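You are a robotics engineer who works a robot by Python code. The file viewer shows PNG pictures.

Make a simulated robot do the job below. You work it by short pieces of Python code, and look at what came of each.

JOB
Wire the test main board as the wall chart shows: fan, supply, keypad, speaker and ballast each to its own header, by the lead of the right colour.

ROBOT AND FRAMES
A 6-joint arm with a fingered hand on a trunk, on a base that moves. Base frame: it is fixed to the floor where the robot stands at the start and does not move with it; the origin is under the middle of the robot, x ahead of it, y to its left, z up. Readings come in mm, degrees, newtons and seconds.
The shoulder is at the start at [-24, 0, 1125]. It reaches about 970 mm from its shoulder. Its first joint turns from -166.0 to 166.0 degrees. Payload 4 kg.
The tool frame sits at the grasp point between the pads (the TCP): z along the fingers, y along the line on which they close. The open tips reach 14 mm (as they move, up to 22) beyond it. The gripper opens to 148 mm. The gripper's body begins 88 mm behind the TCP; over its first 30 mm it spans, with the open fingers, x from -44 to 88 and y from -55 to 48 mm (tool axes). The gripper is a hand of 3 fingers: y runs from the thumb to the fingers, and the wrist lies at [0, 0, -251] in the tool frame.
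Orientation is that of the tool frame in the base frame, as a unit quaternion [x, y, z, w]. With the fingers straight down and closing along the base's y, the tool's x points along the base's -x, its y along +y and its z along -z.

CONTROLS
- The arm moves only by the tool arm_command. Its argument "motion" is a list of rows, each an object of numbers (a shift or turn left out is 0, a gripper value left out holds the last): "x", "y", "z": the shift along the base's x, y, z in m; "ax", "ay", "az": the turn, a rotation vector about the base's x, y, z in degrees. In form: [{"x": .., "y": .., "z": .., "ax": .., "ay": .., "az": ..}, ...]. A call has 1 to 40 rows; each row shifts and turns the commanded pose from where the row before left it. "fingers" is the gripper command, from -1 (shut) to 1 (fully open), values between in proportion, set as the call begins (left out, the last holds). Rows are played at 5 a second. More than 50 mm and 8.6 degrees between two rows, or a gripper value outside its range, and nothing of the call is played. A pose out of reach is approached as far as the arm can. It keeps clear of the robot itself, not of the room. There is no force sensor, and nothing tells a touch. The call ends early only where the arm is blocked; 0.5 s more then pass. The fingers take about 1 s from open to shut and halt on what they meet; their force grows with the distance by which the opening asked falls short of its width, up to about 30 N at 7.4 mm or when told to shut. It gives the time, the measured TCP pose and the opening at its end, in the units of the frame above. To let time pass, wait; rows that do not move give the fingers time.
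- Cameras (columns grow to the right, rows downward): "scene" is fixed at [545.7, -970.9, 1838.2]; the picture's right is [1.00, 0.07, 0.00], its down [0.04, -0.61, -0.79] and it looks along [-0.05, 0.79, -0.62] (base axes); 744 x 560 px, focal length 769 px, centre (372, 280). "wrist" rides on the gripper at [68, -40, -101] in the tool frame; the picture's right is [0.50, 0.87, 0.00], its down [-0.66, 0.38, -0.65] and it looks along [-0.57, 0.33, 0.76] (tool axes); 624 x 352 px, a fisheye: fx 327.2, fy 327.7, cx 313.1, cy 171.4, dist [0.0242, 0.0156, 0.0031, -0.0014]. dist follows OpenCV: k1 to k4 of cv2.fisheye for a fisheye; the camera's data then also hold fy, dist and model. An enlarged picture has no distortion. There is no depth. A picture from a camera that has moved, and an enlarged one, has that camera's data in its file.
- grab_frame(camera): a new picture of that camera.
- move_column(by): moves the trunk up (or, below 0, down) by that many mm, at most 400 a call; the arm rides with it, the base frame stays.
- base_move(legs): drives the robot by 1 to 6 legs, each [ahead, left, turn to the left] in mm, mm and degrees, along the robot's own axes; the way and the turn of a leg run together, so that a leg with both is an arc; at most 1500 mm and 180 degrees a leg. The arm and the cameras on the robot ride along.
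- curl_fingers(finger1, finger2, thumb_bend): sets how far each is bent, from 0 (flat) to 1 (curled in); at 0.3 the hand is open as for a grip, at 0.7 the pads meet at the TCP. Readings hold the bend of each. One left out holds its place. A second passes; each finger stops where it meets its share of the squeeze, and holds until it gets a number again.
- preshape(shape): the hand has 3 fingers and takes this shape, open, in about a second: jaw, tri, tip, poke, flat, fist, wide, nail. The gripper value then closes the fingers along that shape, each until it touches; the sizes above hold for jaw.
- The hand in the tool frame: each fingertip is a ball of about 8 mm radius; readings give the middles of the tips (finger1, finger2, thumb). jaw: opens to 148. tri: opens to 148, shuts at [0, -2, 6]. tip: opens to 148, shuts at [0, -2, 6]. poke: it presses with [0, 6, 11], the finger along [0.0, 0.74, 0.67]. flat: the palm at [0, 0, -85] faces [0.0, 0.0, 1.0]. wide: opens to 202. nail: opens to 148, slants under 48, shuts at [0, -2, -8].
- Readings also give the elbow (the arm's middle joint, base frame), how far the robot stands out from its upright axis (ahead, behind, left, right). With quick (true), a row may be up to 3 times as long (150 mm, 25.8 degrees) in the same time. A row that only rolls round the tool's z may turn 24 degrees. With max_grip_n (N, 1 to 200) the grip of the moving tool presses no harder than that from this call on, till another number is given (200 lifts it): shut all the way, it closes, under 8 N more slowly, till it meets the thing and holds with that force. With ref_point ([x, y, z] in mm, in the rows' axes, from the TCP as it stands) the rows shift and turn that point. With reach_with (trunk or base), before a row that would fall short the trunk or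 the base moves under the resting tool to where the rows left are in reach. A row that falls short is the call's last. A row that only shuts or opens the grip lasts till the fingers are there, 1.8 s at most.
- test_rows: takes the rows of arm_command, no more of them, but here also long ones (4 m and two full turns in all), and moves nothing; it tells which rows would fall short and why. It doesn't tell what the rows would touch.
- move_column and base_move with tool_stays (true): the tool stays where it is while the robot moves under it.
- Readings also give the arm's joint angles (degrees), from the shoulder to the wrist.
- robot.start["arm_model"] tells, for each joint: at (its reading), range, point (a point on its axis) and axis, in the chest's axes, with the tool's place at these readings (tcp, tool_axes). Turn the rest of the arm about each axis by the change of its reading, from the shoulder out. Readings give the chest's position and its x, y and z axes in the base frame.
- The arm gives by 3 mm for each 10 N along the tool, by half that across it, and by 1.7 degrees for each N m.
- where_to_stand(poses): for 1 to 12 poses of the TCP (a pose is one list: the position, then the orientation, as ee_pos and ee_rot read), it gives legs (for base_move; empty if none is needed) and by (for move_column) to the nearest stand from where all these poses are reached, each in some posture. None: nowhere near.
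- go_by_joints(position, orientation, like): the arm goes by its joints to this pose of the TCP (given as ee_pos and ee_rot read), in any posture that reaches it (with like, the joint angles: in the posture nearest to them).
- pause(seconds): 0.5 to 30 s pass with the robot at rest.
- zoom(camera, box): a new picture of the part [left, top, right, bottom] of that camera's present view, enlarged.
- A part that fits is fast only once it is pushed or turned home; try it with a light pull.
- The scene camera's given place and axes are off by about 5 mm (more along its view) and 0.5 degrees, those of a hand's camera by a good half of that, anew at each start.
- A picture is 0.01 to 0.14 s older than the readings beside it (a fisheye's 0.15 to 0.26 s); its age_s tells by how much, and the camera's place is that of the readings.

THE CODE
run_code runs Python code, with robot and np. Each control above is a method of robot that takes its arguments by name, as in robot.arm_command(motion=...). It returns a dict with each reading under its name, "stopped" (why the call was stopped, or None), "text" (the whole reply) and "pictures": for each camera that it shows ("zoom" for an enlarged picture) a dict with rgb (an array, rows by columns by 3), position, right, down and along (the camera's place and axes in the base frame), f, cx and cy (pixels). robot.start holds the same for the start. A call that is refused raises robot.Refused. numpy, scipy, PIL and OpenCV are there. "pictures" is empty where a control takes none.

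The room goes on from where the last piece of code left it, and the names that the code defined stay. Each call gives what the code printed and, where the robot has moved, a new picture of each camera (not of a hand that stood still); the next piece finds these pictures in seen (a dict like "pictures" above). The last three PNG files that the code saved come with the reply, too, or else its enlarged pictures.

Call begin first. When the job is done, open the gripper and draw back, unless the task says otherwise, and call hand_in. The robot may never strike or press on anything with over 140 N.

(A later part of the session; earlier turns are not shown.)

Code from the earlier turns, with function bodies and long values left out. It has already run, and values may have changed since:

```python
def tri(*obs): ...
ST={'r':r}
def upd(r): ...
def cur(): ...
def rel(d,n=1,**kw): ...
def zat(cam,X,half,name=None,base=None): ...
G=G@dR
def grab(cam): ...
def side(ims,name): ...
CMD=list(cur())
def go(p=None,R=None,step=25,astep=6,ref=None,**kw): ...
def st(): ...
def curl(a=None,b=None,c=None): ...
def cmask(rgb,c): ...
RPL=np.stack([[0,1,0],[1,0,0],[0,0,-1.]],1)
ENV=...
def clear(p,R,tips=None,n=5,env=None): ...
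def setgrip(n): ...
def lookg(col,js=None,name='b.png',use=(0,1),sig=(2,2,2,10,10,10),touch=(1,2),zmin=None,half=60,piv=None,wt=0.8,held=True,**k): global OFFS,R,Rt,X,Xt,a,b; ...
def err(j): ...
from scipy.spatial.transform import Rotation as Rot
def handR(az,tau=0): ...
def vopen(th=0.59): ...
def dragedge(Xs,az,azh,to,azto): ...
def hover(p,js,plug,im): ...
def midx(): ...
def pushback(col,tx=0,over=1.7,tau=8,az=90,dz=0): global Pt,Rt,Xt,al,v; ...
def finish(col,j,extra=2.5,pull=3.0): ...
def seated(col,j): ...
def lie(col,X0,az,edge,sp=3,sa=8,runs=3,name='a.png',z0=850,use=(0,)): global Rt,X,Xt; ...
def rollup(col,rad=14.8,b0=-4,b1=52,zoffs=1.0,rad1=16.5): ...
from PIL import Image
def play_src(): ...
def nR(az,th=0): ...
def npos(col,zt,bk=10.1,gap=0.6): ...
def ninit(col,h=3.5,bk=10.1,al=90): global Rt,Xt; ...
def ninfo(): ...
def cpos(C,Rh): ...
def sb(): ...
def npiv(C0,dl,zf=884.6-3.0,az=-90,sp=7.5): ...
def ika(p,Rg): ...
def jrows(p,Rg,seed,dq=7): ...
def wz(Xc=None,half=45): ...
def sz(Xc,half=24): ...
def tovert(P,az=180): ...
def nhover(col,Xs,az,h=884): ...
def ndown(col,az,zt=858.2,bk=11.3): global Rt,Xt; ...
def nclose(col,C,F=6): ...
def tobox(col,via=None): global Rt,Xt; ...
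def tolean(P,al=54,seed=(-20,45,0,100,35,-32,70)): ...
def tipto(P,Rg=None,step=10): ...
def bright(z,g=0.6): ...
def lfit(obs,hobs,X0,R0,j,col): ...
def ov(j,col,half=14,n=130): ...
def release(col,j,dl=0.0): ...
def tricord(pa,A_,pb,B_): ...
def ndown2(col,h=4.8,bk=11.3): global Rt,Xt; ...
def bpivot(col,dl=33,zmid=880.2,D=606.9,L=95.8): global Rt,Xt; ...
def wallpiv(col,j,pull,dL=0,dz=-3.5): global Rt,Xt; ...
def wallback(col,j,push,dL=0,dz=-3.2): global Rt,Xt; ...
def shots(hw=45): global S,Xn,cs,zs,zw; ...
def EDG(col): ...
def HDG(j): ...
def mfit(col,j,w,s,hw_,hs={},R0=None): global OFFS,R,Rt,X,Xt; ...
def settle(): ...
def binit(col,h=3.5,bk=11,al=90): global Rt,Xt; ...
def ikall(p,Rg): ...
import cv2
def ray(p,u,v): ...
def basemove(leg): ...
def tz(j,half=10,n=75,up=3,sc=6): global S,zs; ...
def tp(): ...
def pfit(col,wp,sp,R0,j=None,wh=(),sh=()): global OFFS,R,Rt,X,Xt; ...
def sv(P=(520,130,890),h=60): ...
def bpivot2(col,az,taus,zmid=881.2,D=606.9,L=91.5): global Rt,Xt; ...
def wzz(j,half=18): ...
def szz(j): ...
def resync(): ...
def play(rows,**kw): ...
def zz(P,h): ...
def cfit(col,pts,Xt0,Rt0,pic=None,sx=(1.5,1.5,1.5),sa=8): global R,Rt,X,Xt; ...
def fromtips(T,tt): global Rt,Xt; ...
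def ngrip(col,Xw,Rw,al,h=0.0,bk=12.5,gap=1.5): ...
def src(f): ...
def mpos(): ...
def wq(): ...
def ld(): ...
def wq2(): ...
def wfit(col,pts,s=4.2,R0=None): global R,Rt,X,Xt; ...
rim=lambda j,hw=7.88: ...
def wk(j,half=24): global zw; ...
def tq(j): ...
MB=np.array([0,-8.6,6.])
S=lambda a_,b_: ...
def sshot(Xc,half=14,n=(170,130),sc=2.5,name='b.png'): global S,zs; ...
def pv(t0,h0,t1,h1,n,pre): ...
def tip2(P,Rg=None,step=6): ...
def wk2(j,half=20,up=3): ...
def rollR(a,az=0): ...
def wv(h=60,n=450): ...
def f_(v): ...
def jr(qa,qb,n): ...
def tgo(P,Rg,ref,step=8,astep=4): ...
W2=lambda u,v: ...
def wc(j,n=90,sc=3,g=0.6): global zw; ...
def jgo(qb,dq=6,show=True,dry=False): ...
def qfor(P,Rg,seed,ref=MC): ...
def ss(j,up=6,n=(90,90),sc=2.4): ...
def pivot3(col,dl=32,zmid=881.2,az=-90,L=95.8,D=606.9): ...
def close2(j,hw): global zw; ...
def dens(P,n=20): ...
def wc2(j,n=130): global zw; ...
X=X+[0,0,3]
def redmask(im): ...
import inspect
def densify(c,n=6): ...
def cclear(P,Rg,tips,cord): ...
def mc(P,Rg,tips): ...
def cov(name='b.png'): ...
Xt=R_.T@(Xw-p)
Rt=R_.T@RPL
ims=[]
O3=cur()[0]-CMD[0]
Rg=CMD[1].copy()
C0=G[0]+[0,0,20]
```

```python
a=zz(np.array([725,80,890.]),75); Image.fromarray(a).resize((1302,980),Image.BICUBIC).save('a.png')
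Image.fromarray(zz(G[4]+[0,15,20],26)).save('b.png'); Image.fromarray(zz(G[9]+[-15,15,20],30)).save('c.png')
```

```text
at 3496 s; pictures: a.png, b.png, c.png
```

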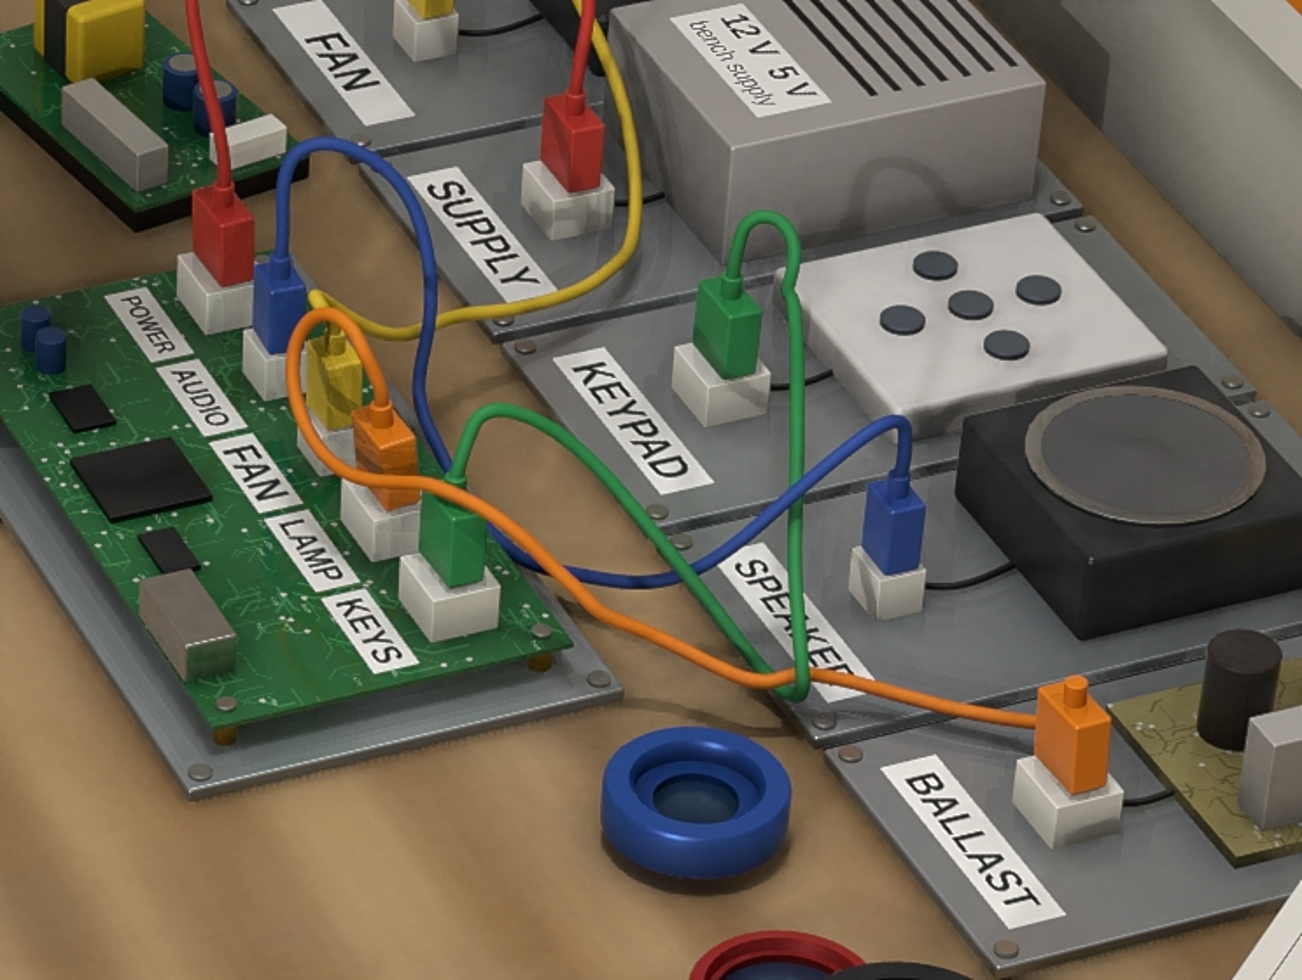

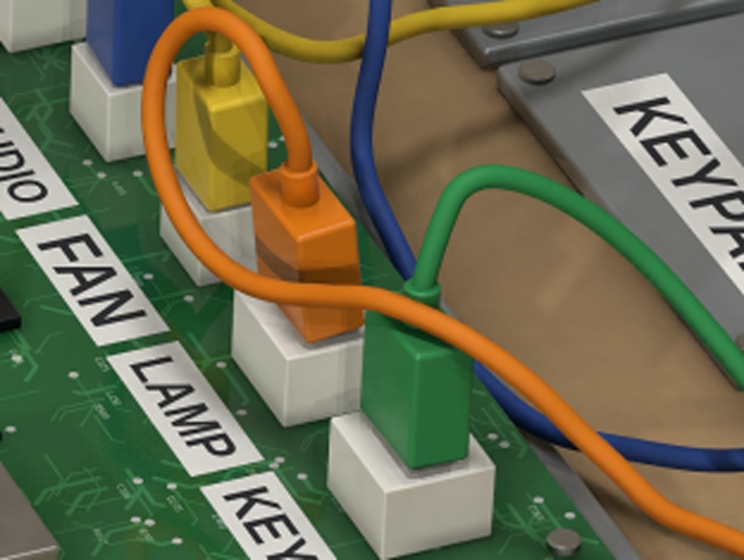

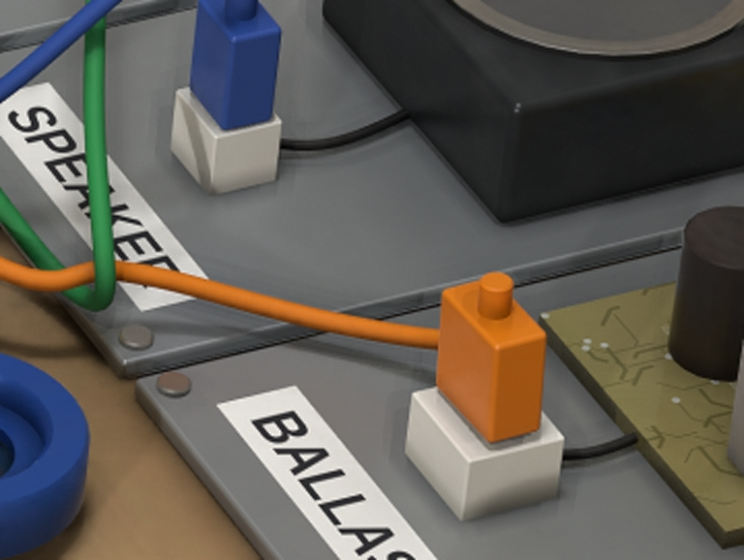

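```python
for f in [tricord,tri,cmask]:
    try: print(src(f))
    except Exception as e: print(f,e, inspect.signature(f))
print(ENV)
O3=cur()[0]-CMD[0]
print(tgo(np.array([690,60,1010.])-O3,handR(-90,0),MB,step=15))
Image.fromarray(bright(grab('wrist'),0.8)).resize((1248,704),Image.BICUBIC).save('b.png'); st()
```

```text
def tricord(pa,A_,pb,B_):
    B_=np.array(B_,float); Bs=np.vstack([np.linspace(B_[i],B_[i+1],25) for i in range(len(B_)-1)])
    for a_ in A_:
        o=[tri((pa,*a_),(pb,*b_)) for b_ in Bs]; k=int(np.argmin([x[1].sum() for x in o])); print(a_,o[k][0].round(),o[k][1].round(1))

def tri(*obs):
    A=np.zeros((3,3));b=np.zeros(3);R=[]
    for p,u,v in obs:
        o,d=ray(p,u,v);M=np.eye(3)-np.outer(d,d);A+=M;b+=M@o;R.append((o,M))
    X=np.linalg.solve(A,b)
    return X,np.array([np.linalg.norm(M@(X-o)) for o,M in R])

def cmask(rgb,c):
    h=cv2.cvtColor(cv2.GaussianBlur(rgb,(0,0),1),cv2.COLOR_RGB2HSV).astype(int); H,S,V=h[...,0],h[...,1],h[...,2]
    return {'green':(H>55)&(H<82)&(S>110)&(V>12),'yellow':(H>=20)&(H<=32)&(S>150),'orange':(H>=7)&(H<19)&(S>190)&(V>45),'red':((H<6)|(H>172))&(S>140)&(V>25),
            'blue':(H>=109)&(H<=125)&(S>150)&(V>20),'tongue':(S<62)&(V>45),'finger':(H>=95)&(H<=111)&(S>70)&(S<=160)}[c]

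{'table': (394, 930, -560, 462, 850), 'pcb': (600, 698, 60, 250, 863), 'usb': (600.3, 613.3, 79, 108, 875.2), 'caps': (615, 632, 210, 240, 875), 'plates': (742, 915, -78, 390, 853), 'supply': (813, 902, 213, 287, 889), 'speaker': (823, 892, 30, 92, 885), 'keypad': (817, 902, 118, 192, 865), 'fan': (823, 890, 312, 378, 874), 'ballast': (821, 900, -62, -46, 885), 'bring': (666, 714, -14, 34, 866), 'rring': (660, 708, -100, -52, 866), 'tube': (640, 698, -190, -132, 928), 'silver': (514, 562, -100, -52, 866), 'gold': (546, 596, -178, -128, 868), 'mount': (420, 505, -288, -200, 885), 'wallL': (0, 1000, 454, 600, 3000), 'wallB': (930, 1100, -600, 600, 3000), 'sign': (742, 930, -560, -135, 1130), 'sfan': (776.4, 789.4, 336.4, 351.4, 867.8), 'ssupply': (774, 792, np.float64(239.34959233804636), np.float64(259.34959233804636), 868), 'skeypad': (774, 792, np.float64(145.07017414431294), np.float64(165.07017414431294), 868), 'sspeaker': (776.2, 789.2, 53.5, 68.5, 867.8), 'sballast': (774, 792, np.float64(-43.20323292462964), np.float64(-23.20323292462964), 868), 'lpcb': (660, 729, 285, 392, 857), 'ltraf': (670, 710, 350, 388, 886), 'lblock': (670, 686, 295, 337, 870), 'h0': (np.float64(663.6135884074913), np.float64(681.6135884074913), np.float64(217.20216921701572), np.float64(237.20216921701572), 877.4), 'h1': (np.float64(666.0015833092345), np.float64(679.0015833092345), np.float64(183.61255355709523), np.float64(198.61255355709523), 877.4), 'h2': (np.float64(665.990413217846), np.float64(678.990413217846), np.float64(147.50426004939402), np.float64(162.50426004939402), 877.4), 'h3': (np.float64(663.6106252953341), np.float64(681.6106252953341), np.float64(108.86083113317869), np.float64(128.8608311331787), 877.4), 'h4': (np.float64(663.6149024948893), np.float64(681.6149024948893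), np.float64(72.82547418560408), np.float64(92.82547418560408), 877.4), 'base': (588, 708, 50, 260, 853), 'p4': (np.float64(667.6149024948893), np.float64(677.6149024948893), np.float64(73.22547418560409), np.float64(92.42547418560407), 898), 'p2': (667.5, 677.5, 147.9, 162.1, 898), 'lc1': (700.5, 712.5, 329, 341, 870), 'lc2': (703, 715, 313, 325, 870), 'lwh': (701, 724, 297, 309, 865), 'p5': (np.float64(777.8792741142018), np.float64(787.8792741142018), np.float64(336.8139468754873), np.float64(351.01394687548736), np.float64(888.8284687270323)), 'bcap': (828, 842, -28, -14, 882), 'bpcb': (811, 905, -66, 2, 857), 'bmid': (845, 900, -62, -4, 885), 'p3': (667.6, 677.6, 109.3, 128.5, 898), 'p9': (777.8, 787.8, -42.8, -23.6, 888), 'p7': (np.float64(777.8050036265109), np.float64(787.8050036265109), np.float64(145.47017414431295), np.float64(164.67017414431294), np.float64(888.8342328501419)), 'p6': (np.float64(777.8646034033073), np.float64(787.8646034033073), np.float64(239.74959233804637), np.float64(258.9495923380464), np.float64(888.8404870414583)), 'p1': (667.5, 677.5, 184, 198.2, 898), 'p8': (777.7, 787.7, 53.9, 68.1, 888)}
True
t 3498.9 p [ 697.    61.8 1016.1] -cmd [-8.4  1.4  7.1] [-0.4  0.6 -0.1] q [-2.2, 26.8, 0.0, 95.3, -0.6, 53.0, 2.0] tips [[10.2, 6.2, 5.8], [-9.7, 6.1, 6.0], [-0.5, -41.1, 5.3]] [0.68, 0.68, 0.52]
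at 3499 s; pictures: scene, wrist, b.png
```

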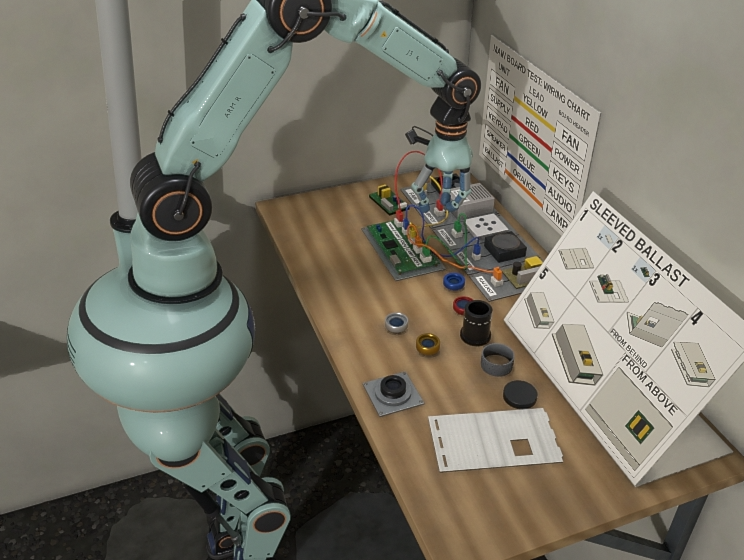

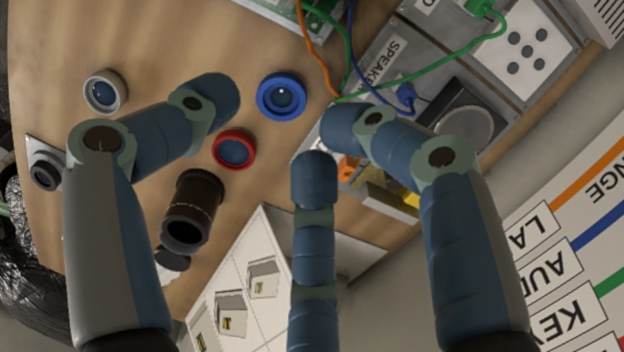

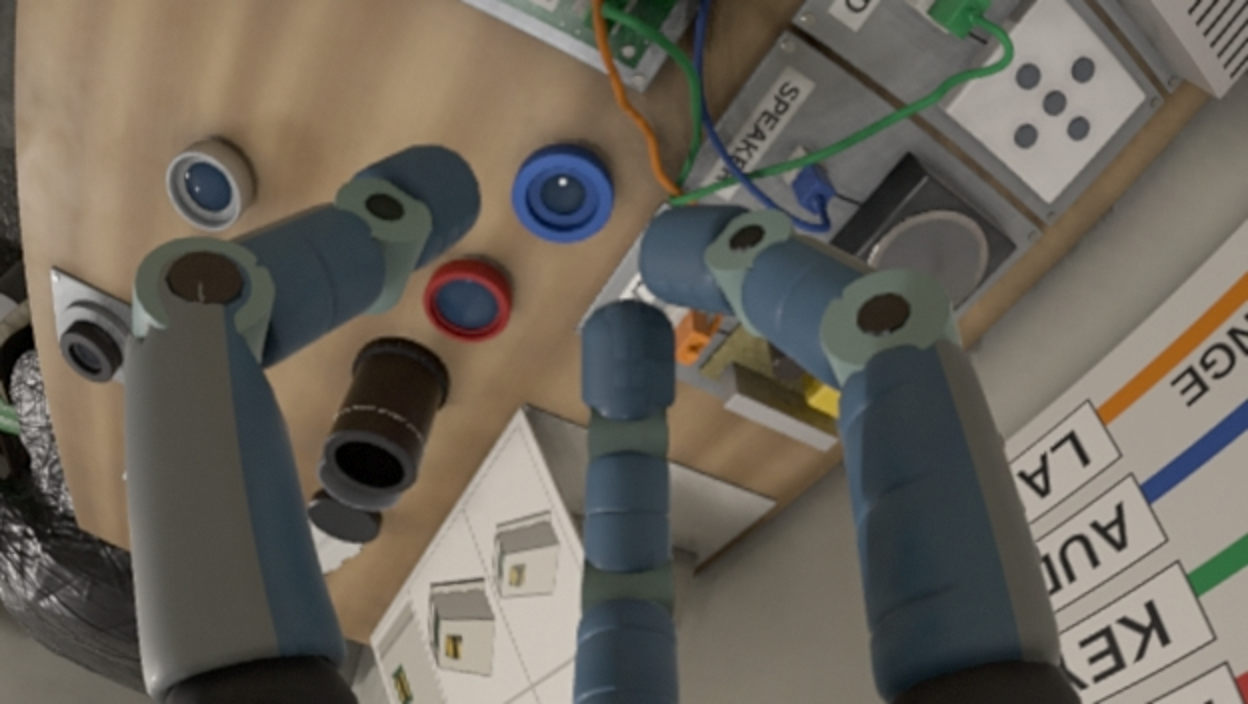

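```python
O3=cur()[0]-CMD[0]
print(tgo(np.array([680,105,985.])-O3,handR(-90,0),MB,step=15))
pw=zat('wrist',np.array([680,95,895.]),80); ps=zat('scene',np.array([685,95,895.]),36)
def gridim(p,g=0.8,s=50):
    im=np.ascontiguousarray(bright(p,g))
    for x in range(0,im.shape[1],s): cv2.putText(im,str(x),(x,10),0,0.35,(255,255,255),1); im[:,x]=im[:,x]//2+100
    for y in range(0,im.shape[0],s): cv2.putText(im,str(y),(0,y+10),0,0.35,(255,255,255),1); im[y]=im[y]//2+100
    return im
Image.fromarray(gridim(pw)).save('a.png'); Image.fromarray(gridim(ps,1)).save('b.png')
```

```text
True
at 3500 s; pictures: scene, wrist, a.png, b.png
```

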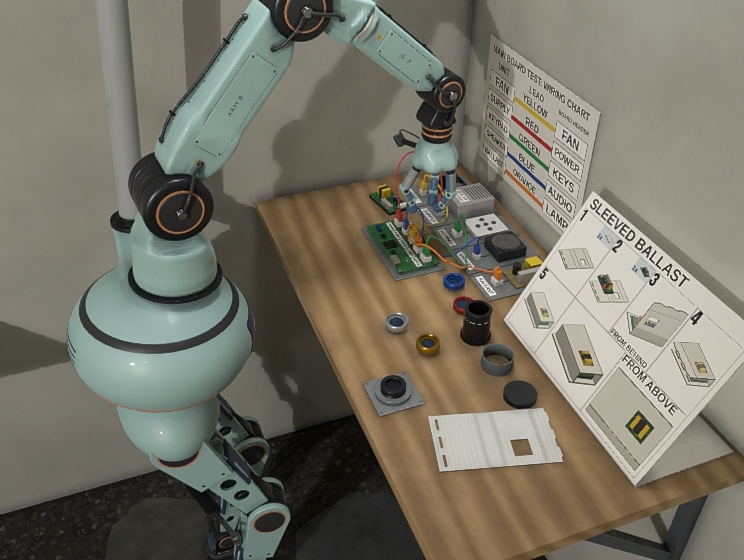

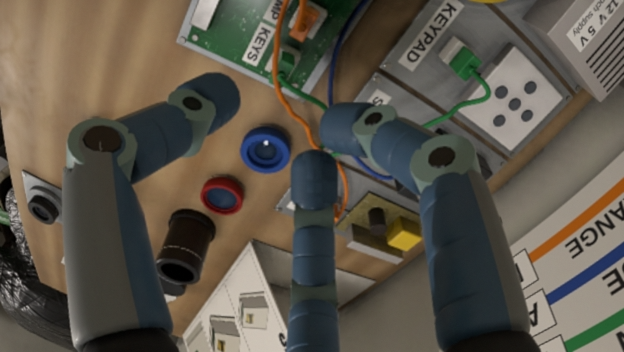

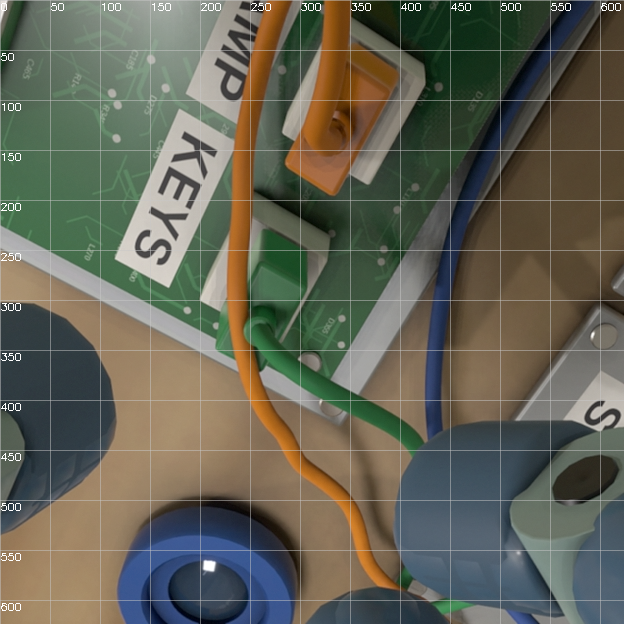

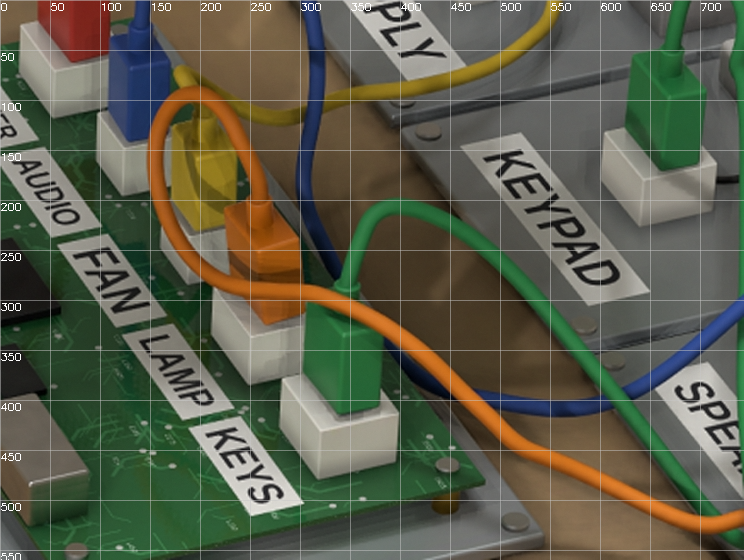

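```python
oS=[(262,200),(258,165),(245,130),(225,102),(198,93),(172,105),(157,140),(158,180),(170,225),(195,262),(230,283),(270,289),(315,293),(350,305),(400,337),(450,380),(500,428),(520,445),(580,468),(640,500),(700,524),(740,520)]
gS=[(348,285),(355,255),(368,222),(385,209),(405,206),(440,215),(480,245),(520,285),(570,345),(620,410),(670,475),(700,515)]
tricord(pw,[(272,5),(258,50),(248,100),(242,150),(238,200),(237,250),(238,300),(243,350),(262,405),(297,460),(345,505),(375,570)],ps,oS)
print()
tricord(pw,[(258,330),(280,358),(310,380),(350,400),(390,422),(415,448)],ps,gS)
print(tgo(np.array([680,140,985.])-O3,handR(-90,0),MB,step=15))
pw2=zat('wrist',np.array([672,125,905.]),70); Image.fromarray(gridim(pw2)).save('a.png')
```

```text
(272, 5) [653. 131. 899.] [0. 0.]
(258, 50) [653. 131. 924.] [0. 0.]
(248, 100) [656. 115. 892.] [0. 0.]
(242, 150) [658. 108. 893.] [0. 0.]
(238, 200) [659. 114. 932.] [0. 0.]
(237, 250) [664.  94. 898.] [0. 0.]
(238, 300) [668.  88. 901.] [0. 0.]
(243, 350) [673.  80. 902.] [0. 0.]
(262, 405) [681.  69. 896.] [0. 0.]
(297, 460) [696.  54. 882.] [0. 0.]
(345, 505) [713.  44. 873.] [0. 0.]
(375, 570) [730.  27. 867.] [0. 0.]

(258, 330) [674.  85. 903.] [0.5 0.5]
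(280, 358) [678.  87. 913.] [0. 0.]
(310, 380) [683.  88. 918.] [0. 0.]
(350, 400) [691.  88. 916.] [0. 0.]
(390, 422) [701.  84. 909.] [0. 0.]
(415, 448) [711.  76. 898.] [0. 0.]
True
at 3501 s; pictures: scene, wrist, a.png
```

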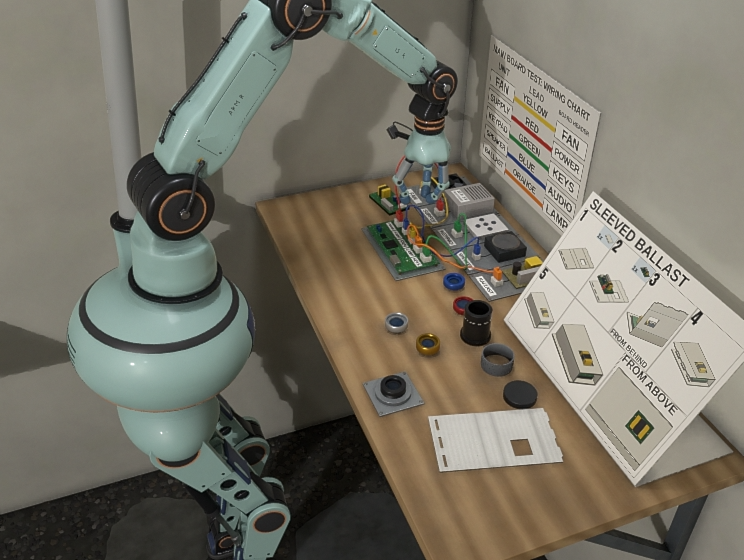

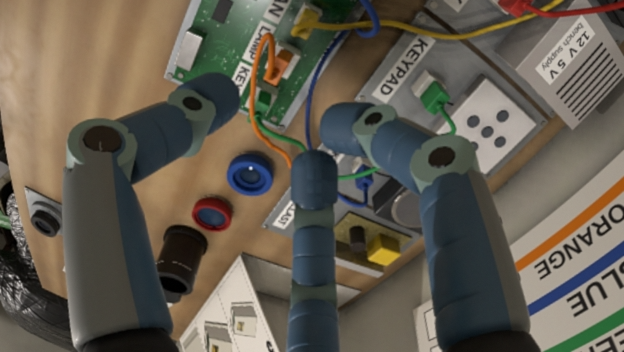

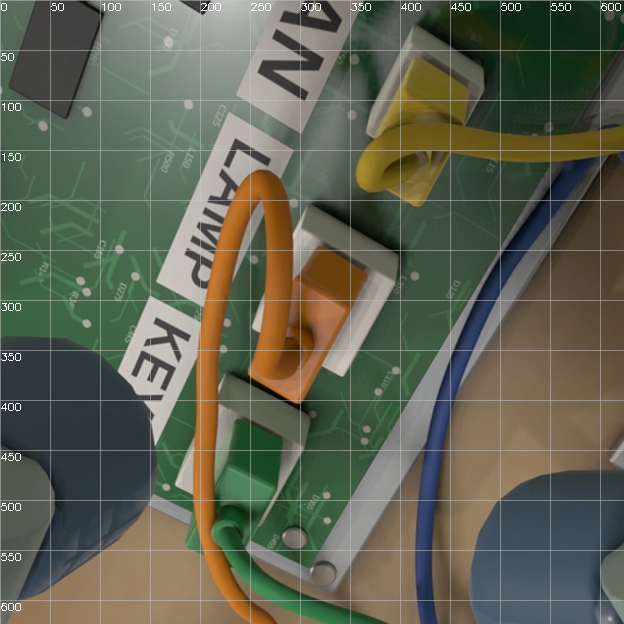

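```python
def fitat(j,col,dz=1.0,rot=(0,0,0),name='b.png',sig=(1,1,1,4,4,3)):
    global Xt,Rt
    p,R_=cur(); Xt=R_.T@(G[j]+[0,0,dz]-p); Rt=R_.T@Rot.from_rotvec(np.radians(rot)).as_matrix()@RPL
    lookg(col,sig=sig,runs=3,held=False,name=name); e=err(j); print(j,'shoulder',(X-G[j]).round(1),'tip',(e[0]+[0,0,8]).round(1),'rot',e[1].round(1))
fitat(3,'orange',rot=(0,-7,0),name='a.png'); fitat(4,'green',rot=(-5,0,0),name='b.png')
```

```text
gfit [(344.4, 0.0, 0.0), (319.7, 0.5, 1.8), (318.1, 0.4, 1.5)] (524.9, 506.3, array([93.6, 99.6]))
plug [671.7 118.4 878.2] nose [0.144, -0.024, -0.989] wid [0.014, 1.0, -0.022] offs [ 0.4 -0.1  0.1]
alpha -8.9 nx -1.0 tips in plug [[27.1, 39.4, -103.7], [7.2, 39.5, -103.2], [15.8, -7.2, -111.4]]
3 shoulder [-0.9 -0.4  0.8] tip [ 0.4 -0.7  0.9] rot [-1.3 -8.3 -0.7]
gfit [(270.5, 0.0, 0.0), (259.3, 1.1, 2.2), (255.5, 1.0, 2.4)] (401.6, 382.2, array([77.8, 79.2]))
plug [673.1  82.4 877.6] nose [0.004, -0.126, -0.992] wid [-0.055, 0.99, -0.126] offs [ 0.4 -0.   0.3]
alpha -0.9 nx -6.9 tips in plug [[49.6, 26.4, -115.5], [29.9, 25.1, -112.9], [41.5, -21.5, -115.5]]
4 shoulder [ 0.4 -0.4  0.2] tip [ 0.7 -1.4  0.4] rot [-7.3 -0.   3.2]
at 3501 s; pictures: a.png, b.png
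```

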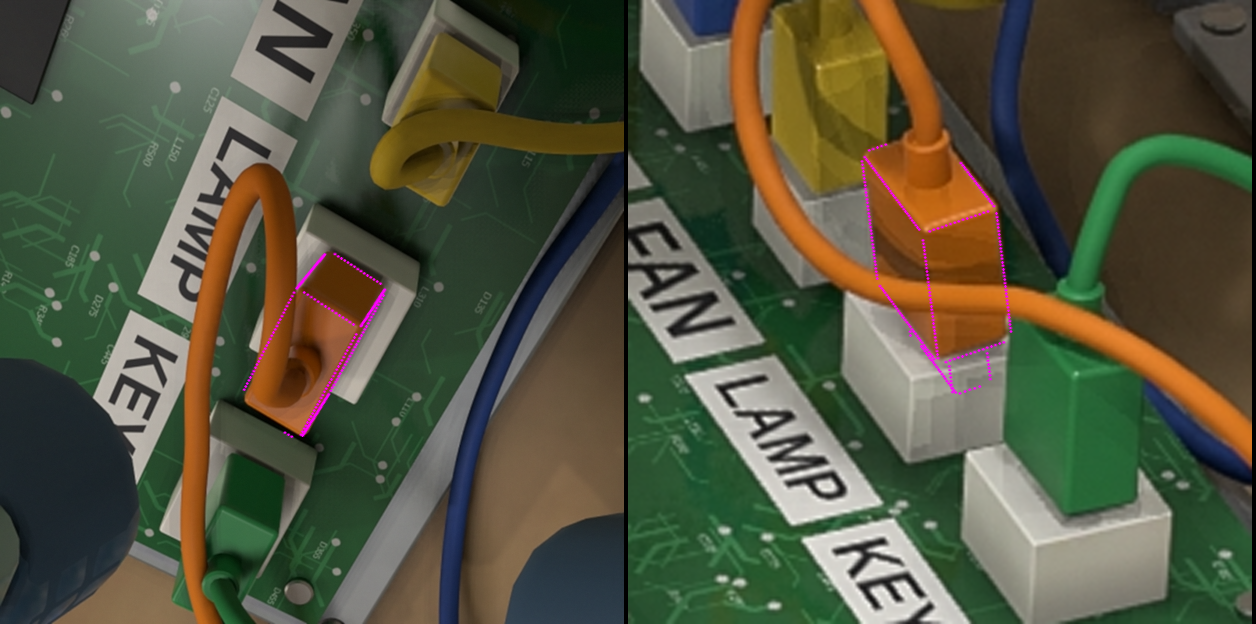

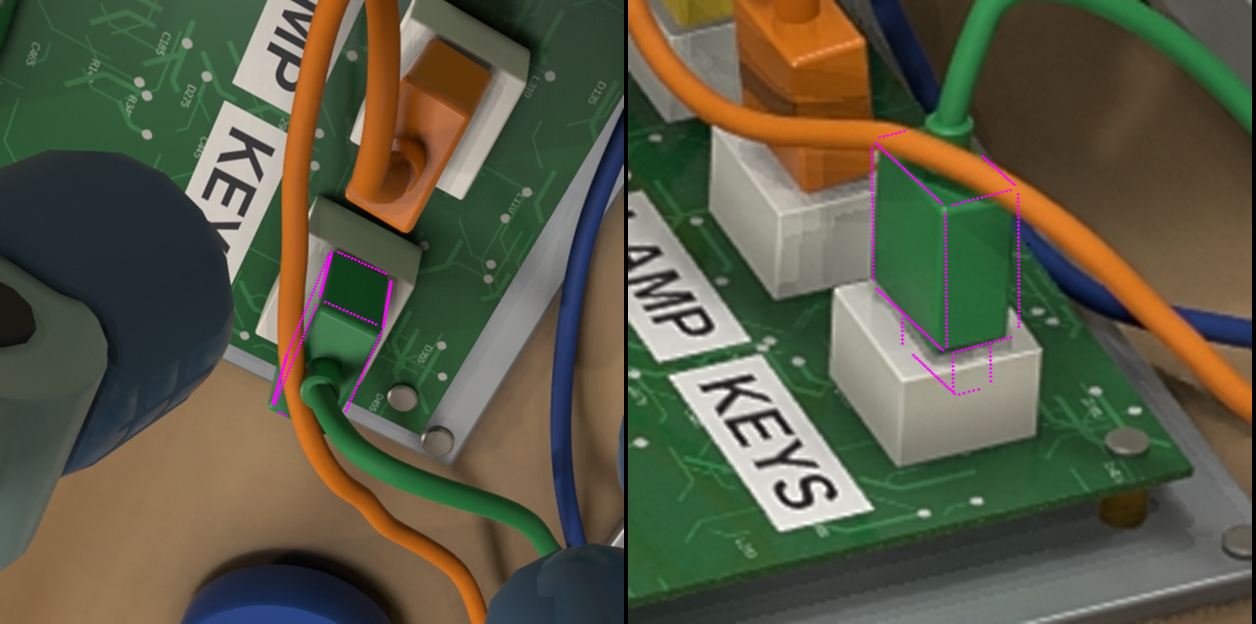

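```python
A0=[tq(j) for j in (3,4,9)]
upd(robot.pause(seconds=30))
A1=[tq(j) for j in (3,4,9)]
Image.fromarray(np.vstack([np.hstack(A0),np.hstack(A1)])).save('a.png')
for a,b in zip(A0,A1):
    fl=cv2.calcOpticalFlowFarneback(cv2.cvtColor(a,cv2.COLOR_RGB2GRAY),cv2.cvtColor(b,cv2.COLOR_RGB2GRAY),None,0.5,3,41,3,7,1.5,0); print(np.median(fl[120:200,180:300].reshape(-1,2),0).round(2))
```

```text
[-0. -0.]
[ 0. -0.]
[-0. -0.]
at 3531 s; pictures: scene, wrist, a.png
```

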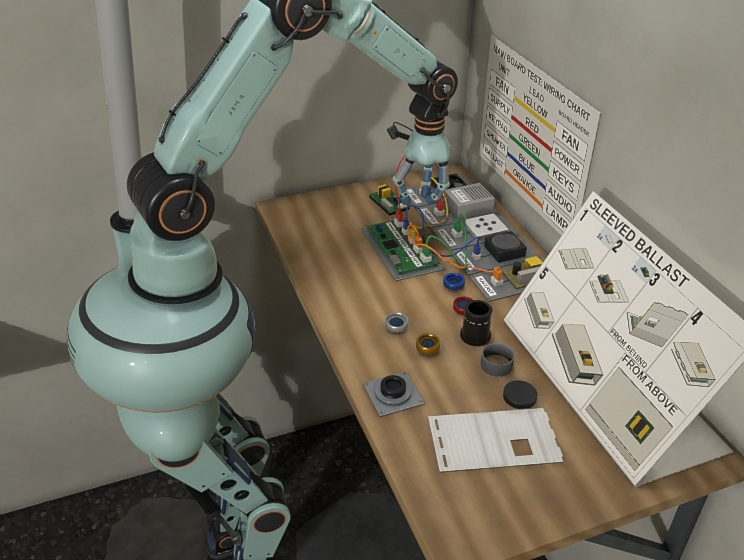

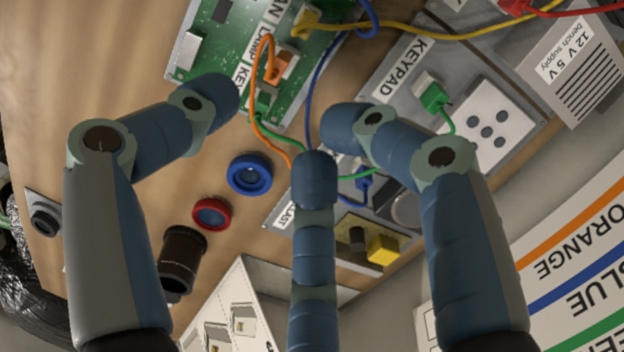

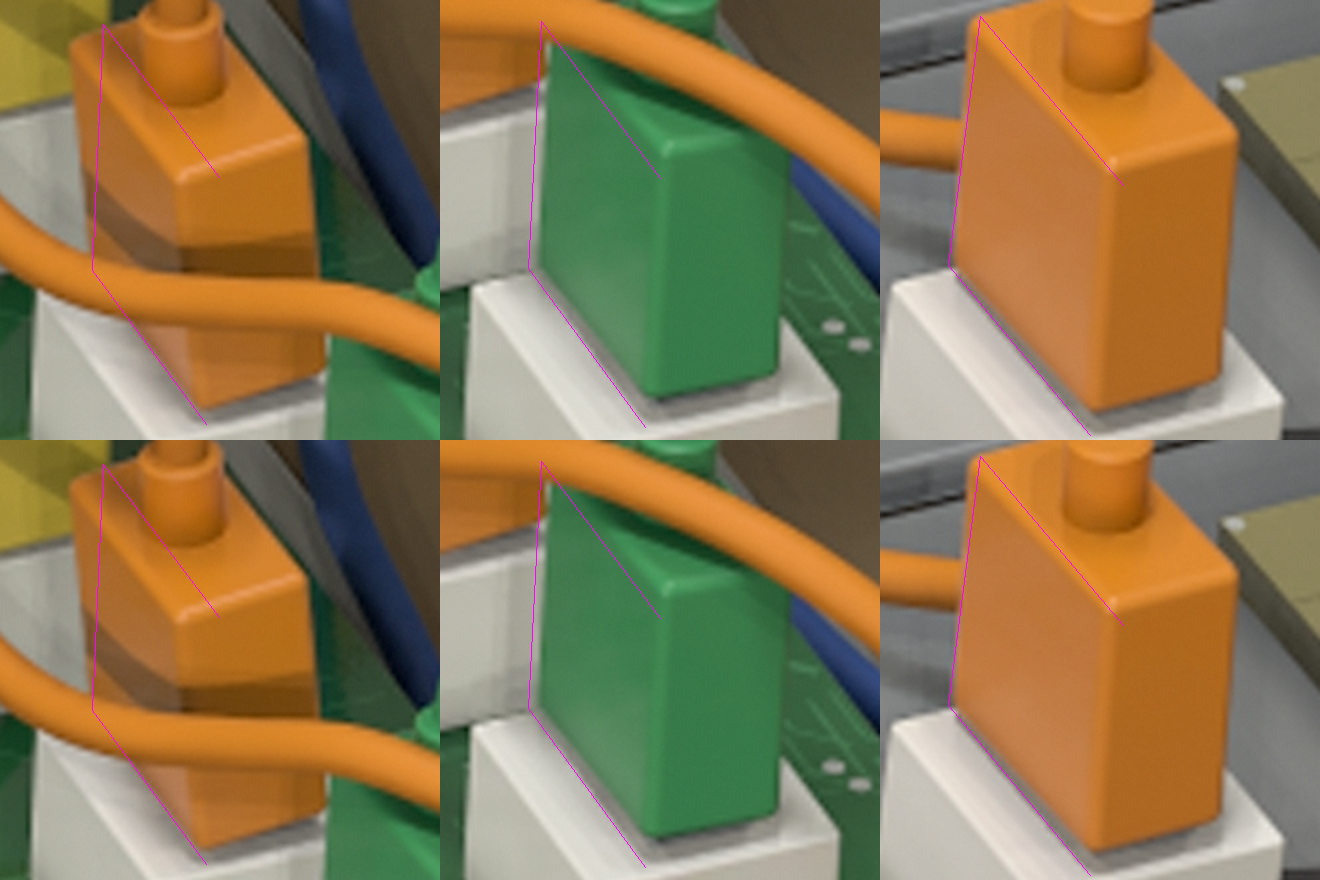

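```python
curl(0.70,0.70,0.54)
O3=cur()[0]-CMD[0]; Rg=handR(-90,-4)
Cg=G[9]+[0,1,15]
print(clear(Cg+[3.5,0,0]-Rg@np.array(MB),Rg,n=8))
print(tgo(np.array([730,40,990.])-O3,Rg,MB,step=15),tgo(Cg+[5,0,60]-O3,Rg,MB,step=12))
O3=cur()[0]-CMD[0]; print(tgo(Cg+[5,0,28]-O3,Rg,MB,step=8)); ld()
fitat(9,'orange',rot=(-5,0,0))
```

```text
[('f1.0', 'p9', 2.4), ('f2.0', 'p9', 3.4), ('f2.1', 'ballast', 6.5), ('f1.0', 'sballast', 7.2), ('f2.0', 'ballast', 7.6), ('f2.0', 'sballast', 8.7), ('f3.0', 'p9', 12.1), ('f1.1', 'bcap', 13.4)]
True True
True
[-6.1  0.1  7.5] [[802.5, -24.1, 910.0], [803.5, -37.9, 911.3], [761.0, -30.3, 911.2]] [[7.6, 3.8, 6.1], [-6.3, 4.8, 5.8], [1.3, -37.7, 5.9]]
gfit [(372.5, 0.0, 0.0), (369.0, 0.5, 2.5), (368.2, 0.1, 0.7)] (615.4, 601.6, array([93.5, 99. ]))
plug [782.6 -33.2 867.7] nose [0.028, -0.09, -0.996] wid [-0.018, 0.996, -0.09] offs [0.4 0.1 0.4]
alpha -2.2 nx -1.0 tips in plug [[4.2, 21.6, -42.7], [-9.7, 22.4, -42.7], [-1.4, -20.0, -44.4]]
9 shoulder [-0.2  0.  -0.2] tip [ 0.2 -0.6  0.1] rot [-5.2 -1.6  1.1]
at 3538 s; pictures: scene, wrist, b.png
```

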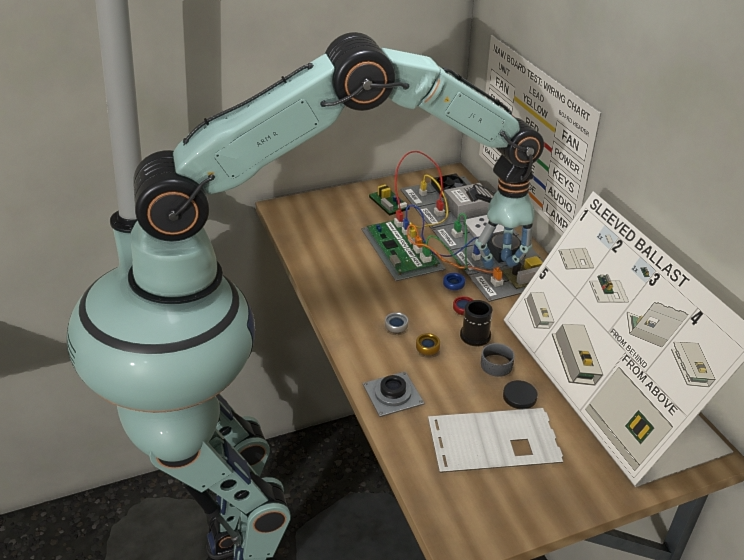

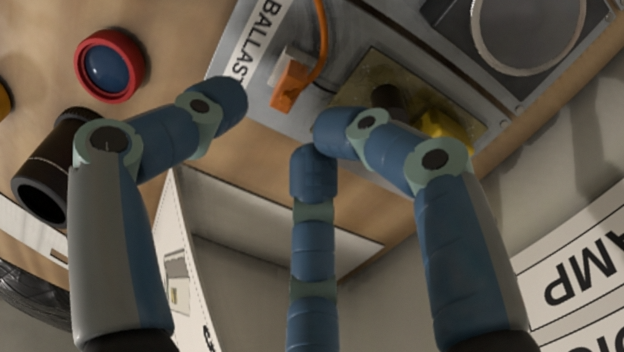

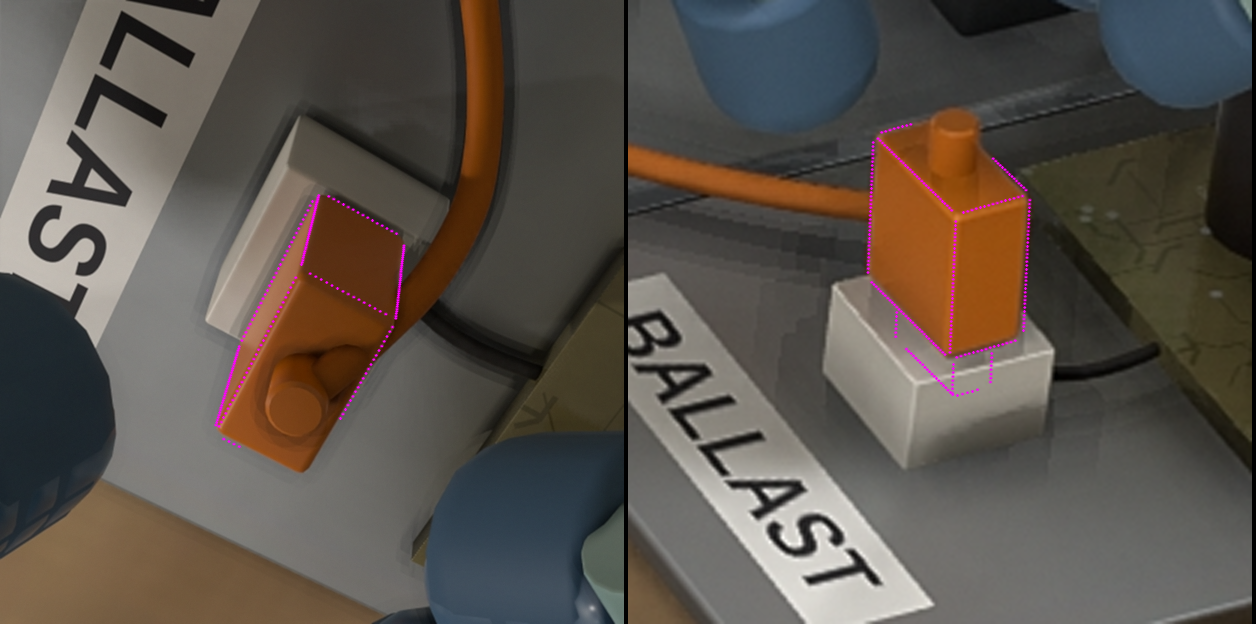

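```python
def thumbto(P,step=5):
    ref=np.array(ST['r']['fingertips'][2]); go(np.array(P,float)-O3,CMD[1],ref=ref,step=step)
curl(0.64,0.64,0.56); O3=cur()[0]-CMD[0]
thumbto([782.0,-42.0,912]); O3=cur()[0]-CMD[0]; thumbto([782.0,-42.0,901]); ld()
print(clear(*cur()))
side([cv2.resize(bright(zat('wrist',G[9]+[0,-5,22],45),0.7),(440,440)),ss(9,up=20,n=(110,110),sc=2)],'a.png')
```

```text
[-6.8  0.6  7.4] [[827.2, -23.1, 898.1], [827.1, -55.5, 901.0], [783.5, -40.0, 900.2]] [[16.7, 9.9, 6.5], [-15.8, 9.8, 6.0], [-0.2, -33.8, 6.1]]
[('f3.0', 'p9', 3.7), ('f2.0', 'ballast', 7.5), ('f1.0', 'bcap', 7.6), ('f1.0', 'bmid', 13.6), ('f2.0', 'bmid', 15.5)]
at 3541 s; pictures: scene, wrist, c.png, a.png
```

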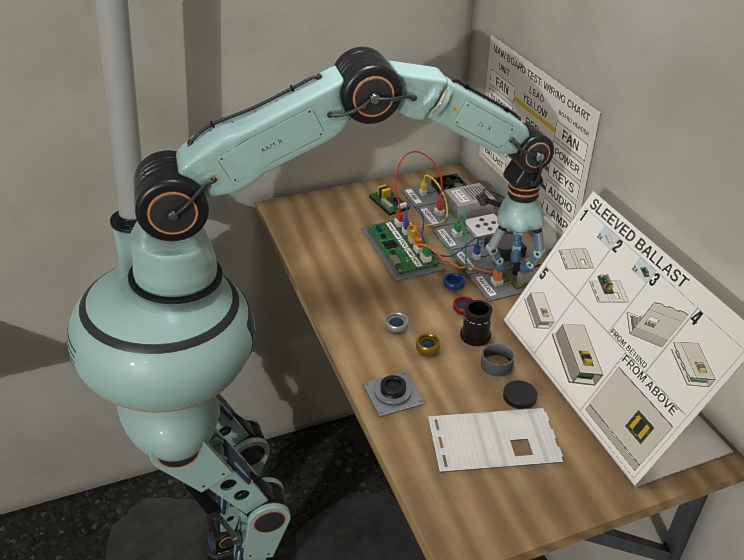

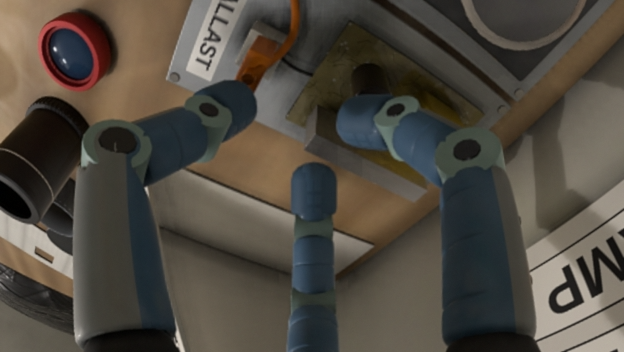

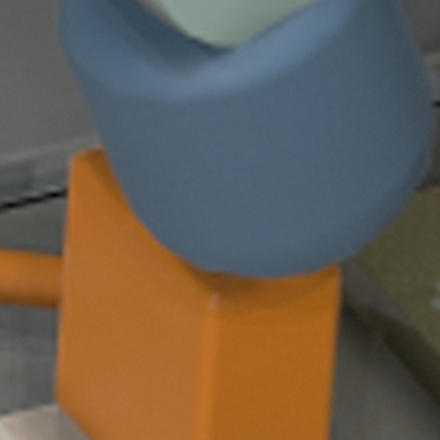

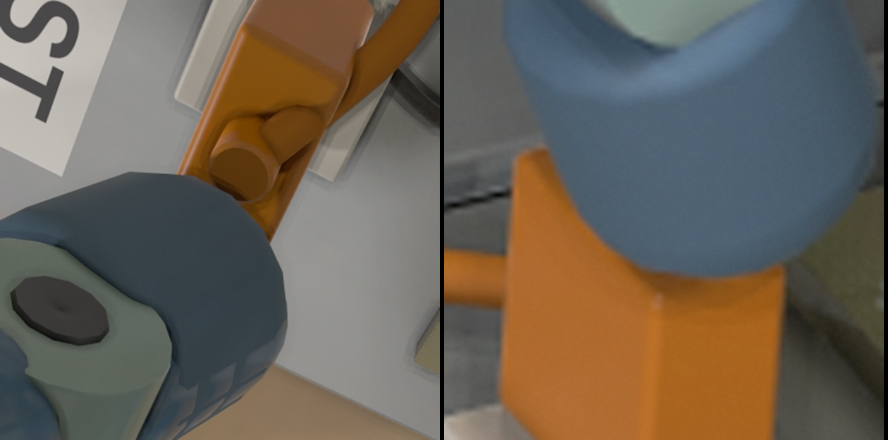

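```python
ref=np.array(ST['r']['fingertips'][2]); Rg=Rot.from_rotvec(np.radians([0,-10,0])).as_matrix()@CMD[1]
O3=cur()[0]-CMD[0]
tgo(np.array([782.3,-42.0,901])-O3,Rg,ref); ld(); setgrip(22)
ims=[]
for k in range(3):
    rel([0,-0.3,-1.8]); ld(); ims.append(tq(9))
side(ims,'a.png'); print(clear(*cur()))
```

```text
[-6.8  0.5  7.6] [[825.6, -25.2, 907.2], [825.0, -57.6, 910.0], [782.2, -42.0, 901.5]] [[16.7, 9.9, 6.5], [-15.8, 9.8, 6.0], [-0.2, -33.8, 6.1]]
[-7.5 -0.2  7.3] [[824.8, -26.2, 905.0], [824.3, -58.6, 907.8], [781.5, -43.1, 899.5]] [[16.7, 9.9, 6.5], [-15.8, 9.8, 6.0], [-0.2, -33.8, 6.1]]
[-6.7 -0.3  7. ] [[825.7, -26.7, 903.0], [825.1, -59.1, 905.7], [782.3, -43.5, 897.3]] [[16.7, 9.9, 6.5], [-15.8, 9.8, 6.0], [-0.2, -33.8, 6.1]]
[-8.2  0.3  8.2] [[824.1, -26.3, 902.3], [823.6, -58.7, 905.1], [781.2, -42.9, 896.6]] [[16.7, 9.9, 6.5], [-15.8, 9.8, 6.0], [0.1, -33.4, 6.4]]
[('f3.0', 'p9', 0.1), ('f2.0', 'ballast', 11.6), ('f1.0', 'bcap', 12.2), ('f3.1', 'p9', 16.2), ('f1.0', 'ballast', 17.7)]
at 3544 s; pictures: scene, wrist, a.png
```

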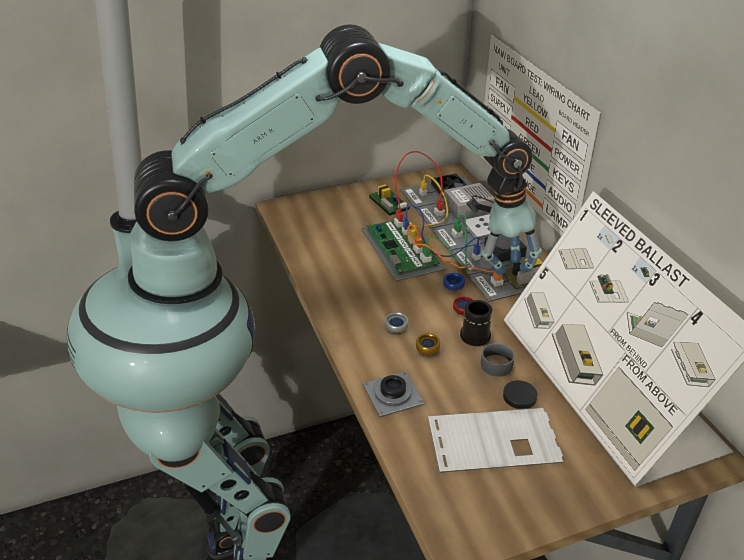

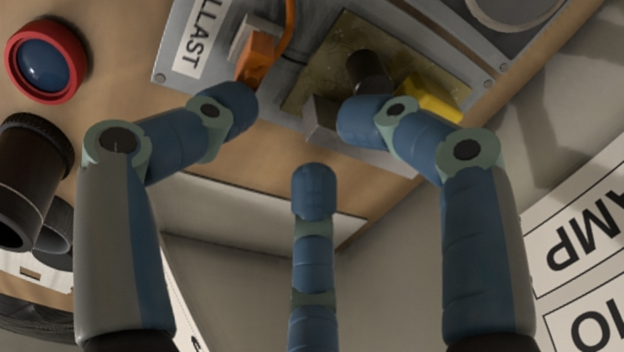

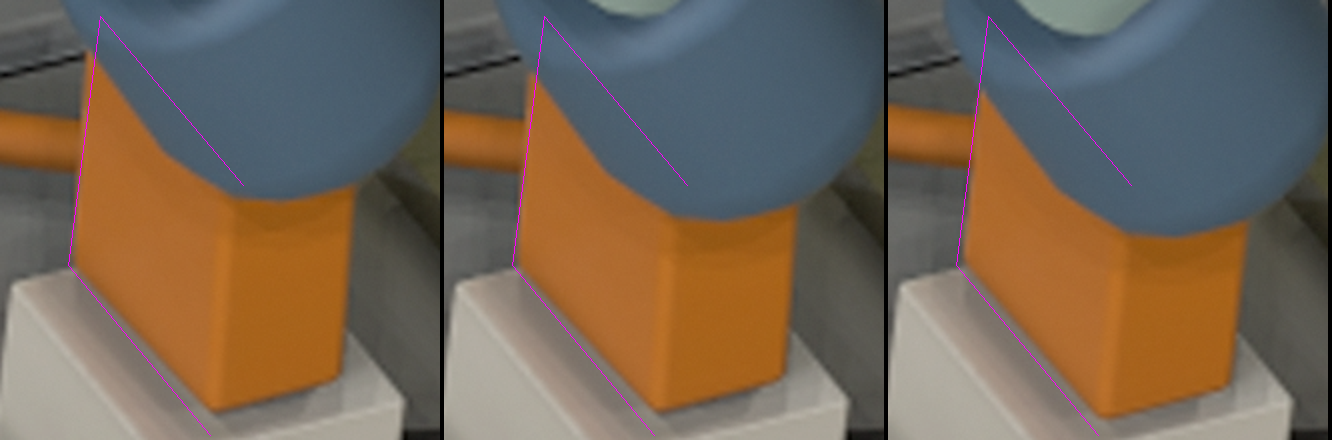

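```python
ims=[]
for k in range(3):
    rel([0,-0.3,-1.2]); ld(); ims.append(tq(9))
side(ims,'a.png')
```

```text
[-8.1  0.6  9.6] [[824.2, -26.4, 902.5], [823.7, -58.7, 905.3], [781.0, -43.9, 897.7]] [[16.7, 9.9, 6.5], [-15.8, 9.8, 6.0], [-0.9, -33.5, 5.6]]
[-6.4  0.7  9.5] [[825.9, -26.5, 901.2], [825.4, -58.9, 904.0], [783.6, -42.2, 898.3]] [[16.7, 9.9, 6.5], [-15.8, 9.8, 6.0], [0.8, -32.3, 3.7]]
[-9.5  0.4 11.1] [[822.7, -27.1, 901.6], [822.2, -59.5, 904.4], [781.4, -43.9, 895.5]] [[16.7, 9.9, 6.5], [-15.8, 9.8, 6.0], [0.0, -31.9, 7.1]]
at 3547 s; pictures: scene, wrist, a.png
```

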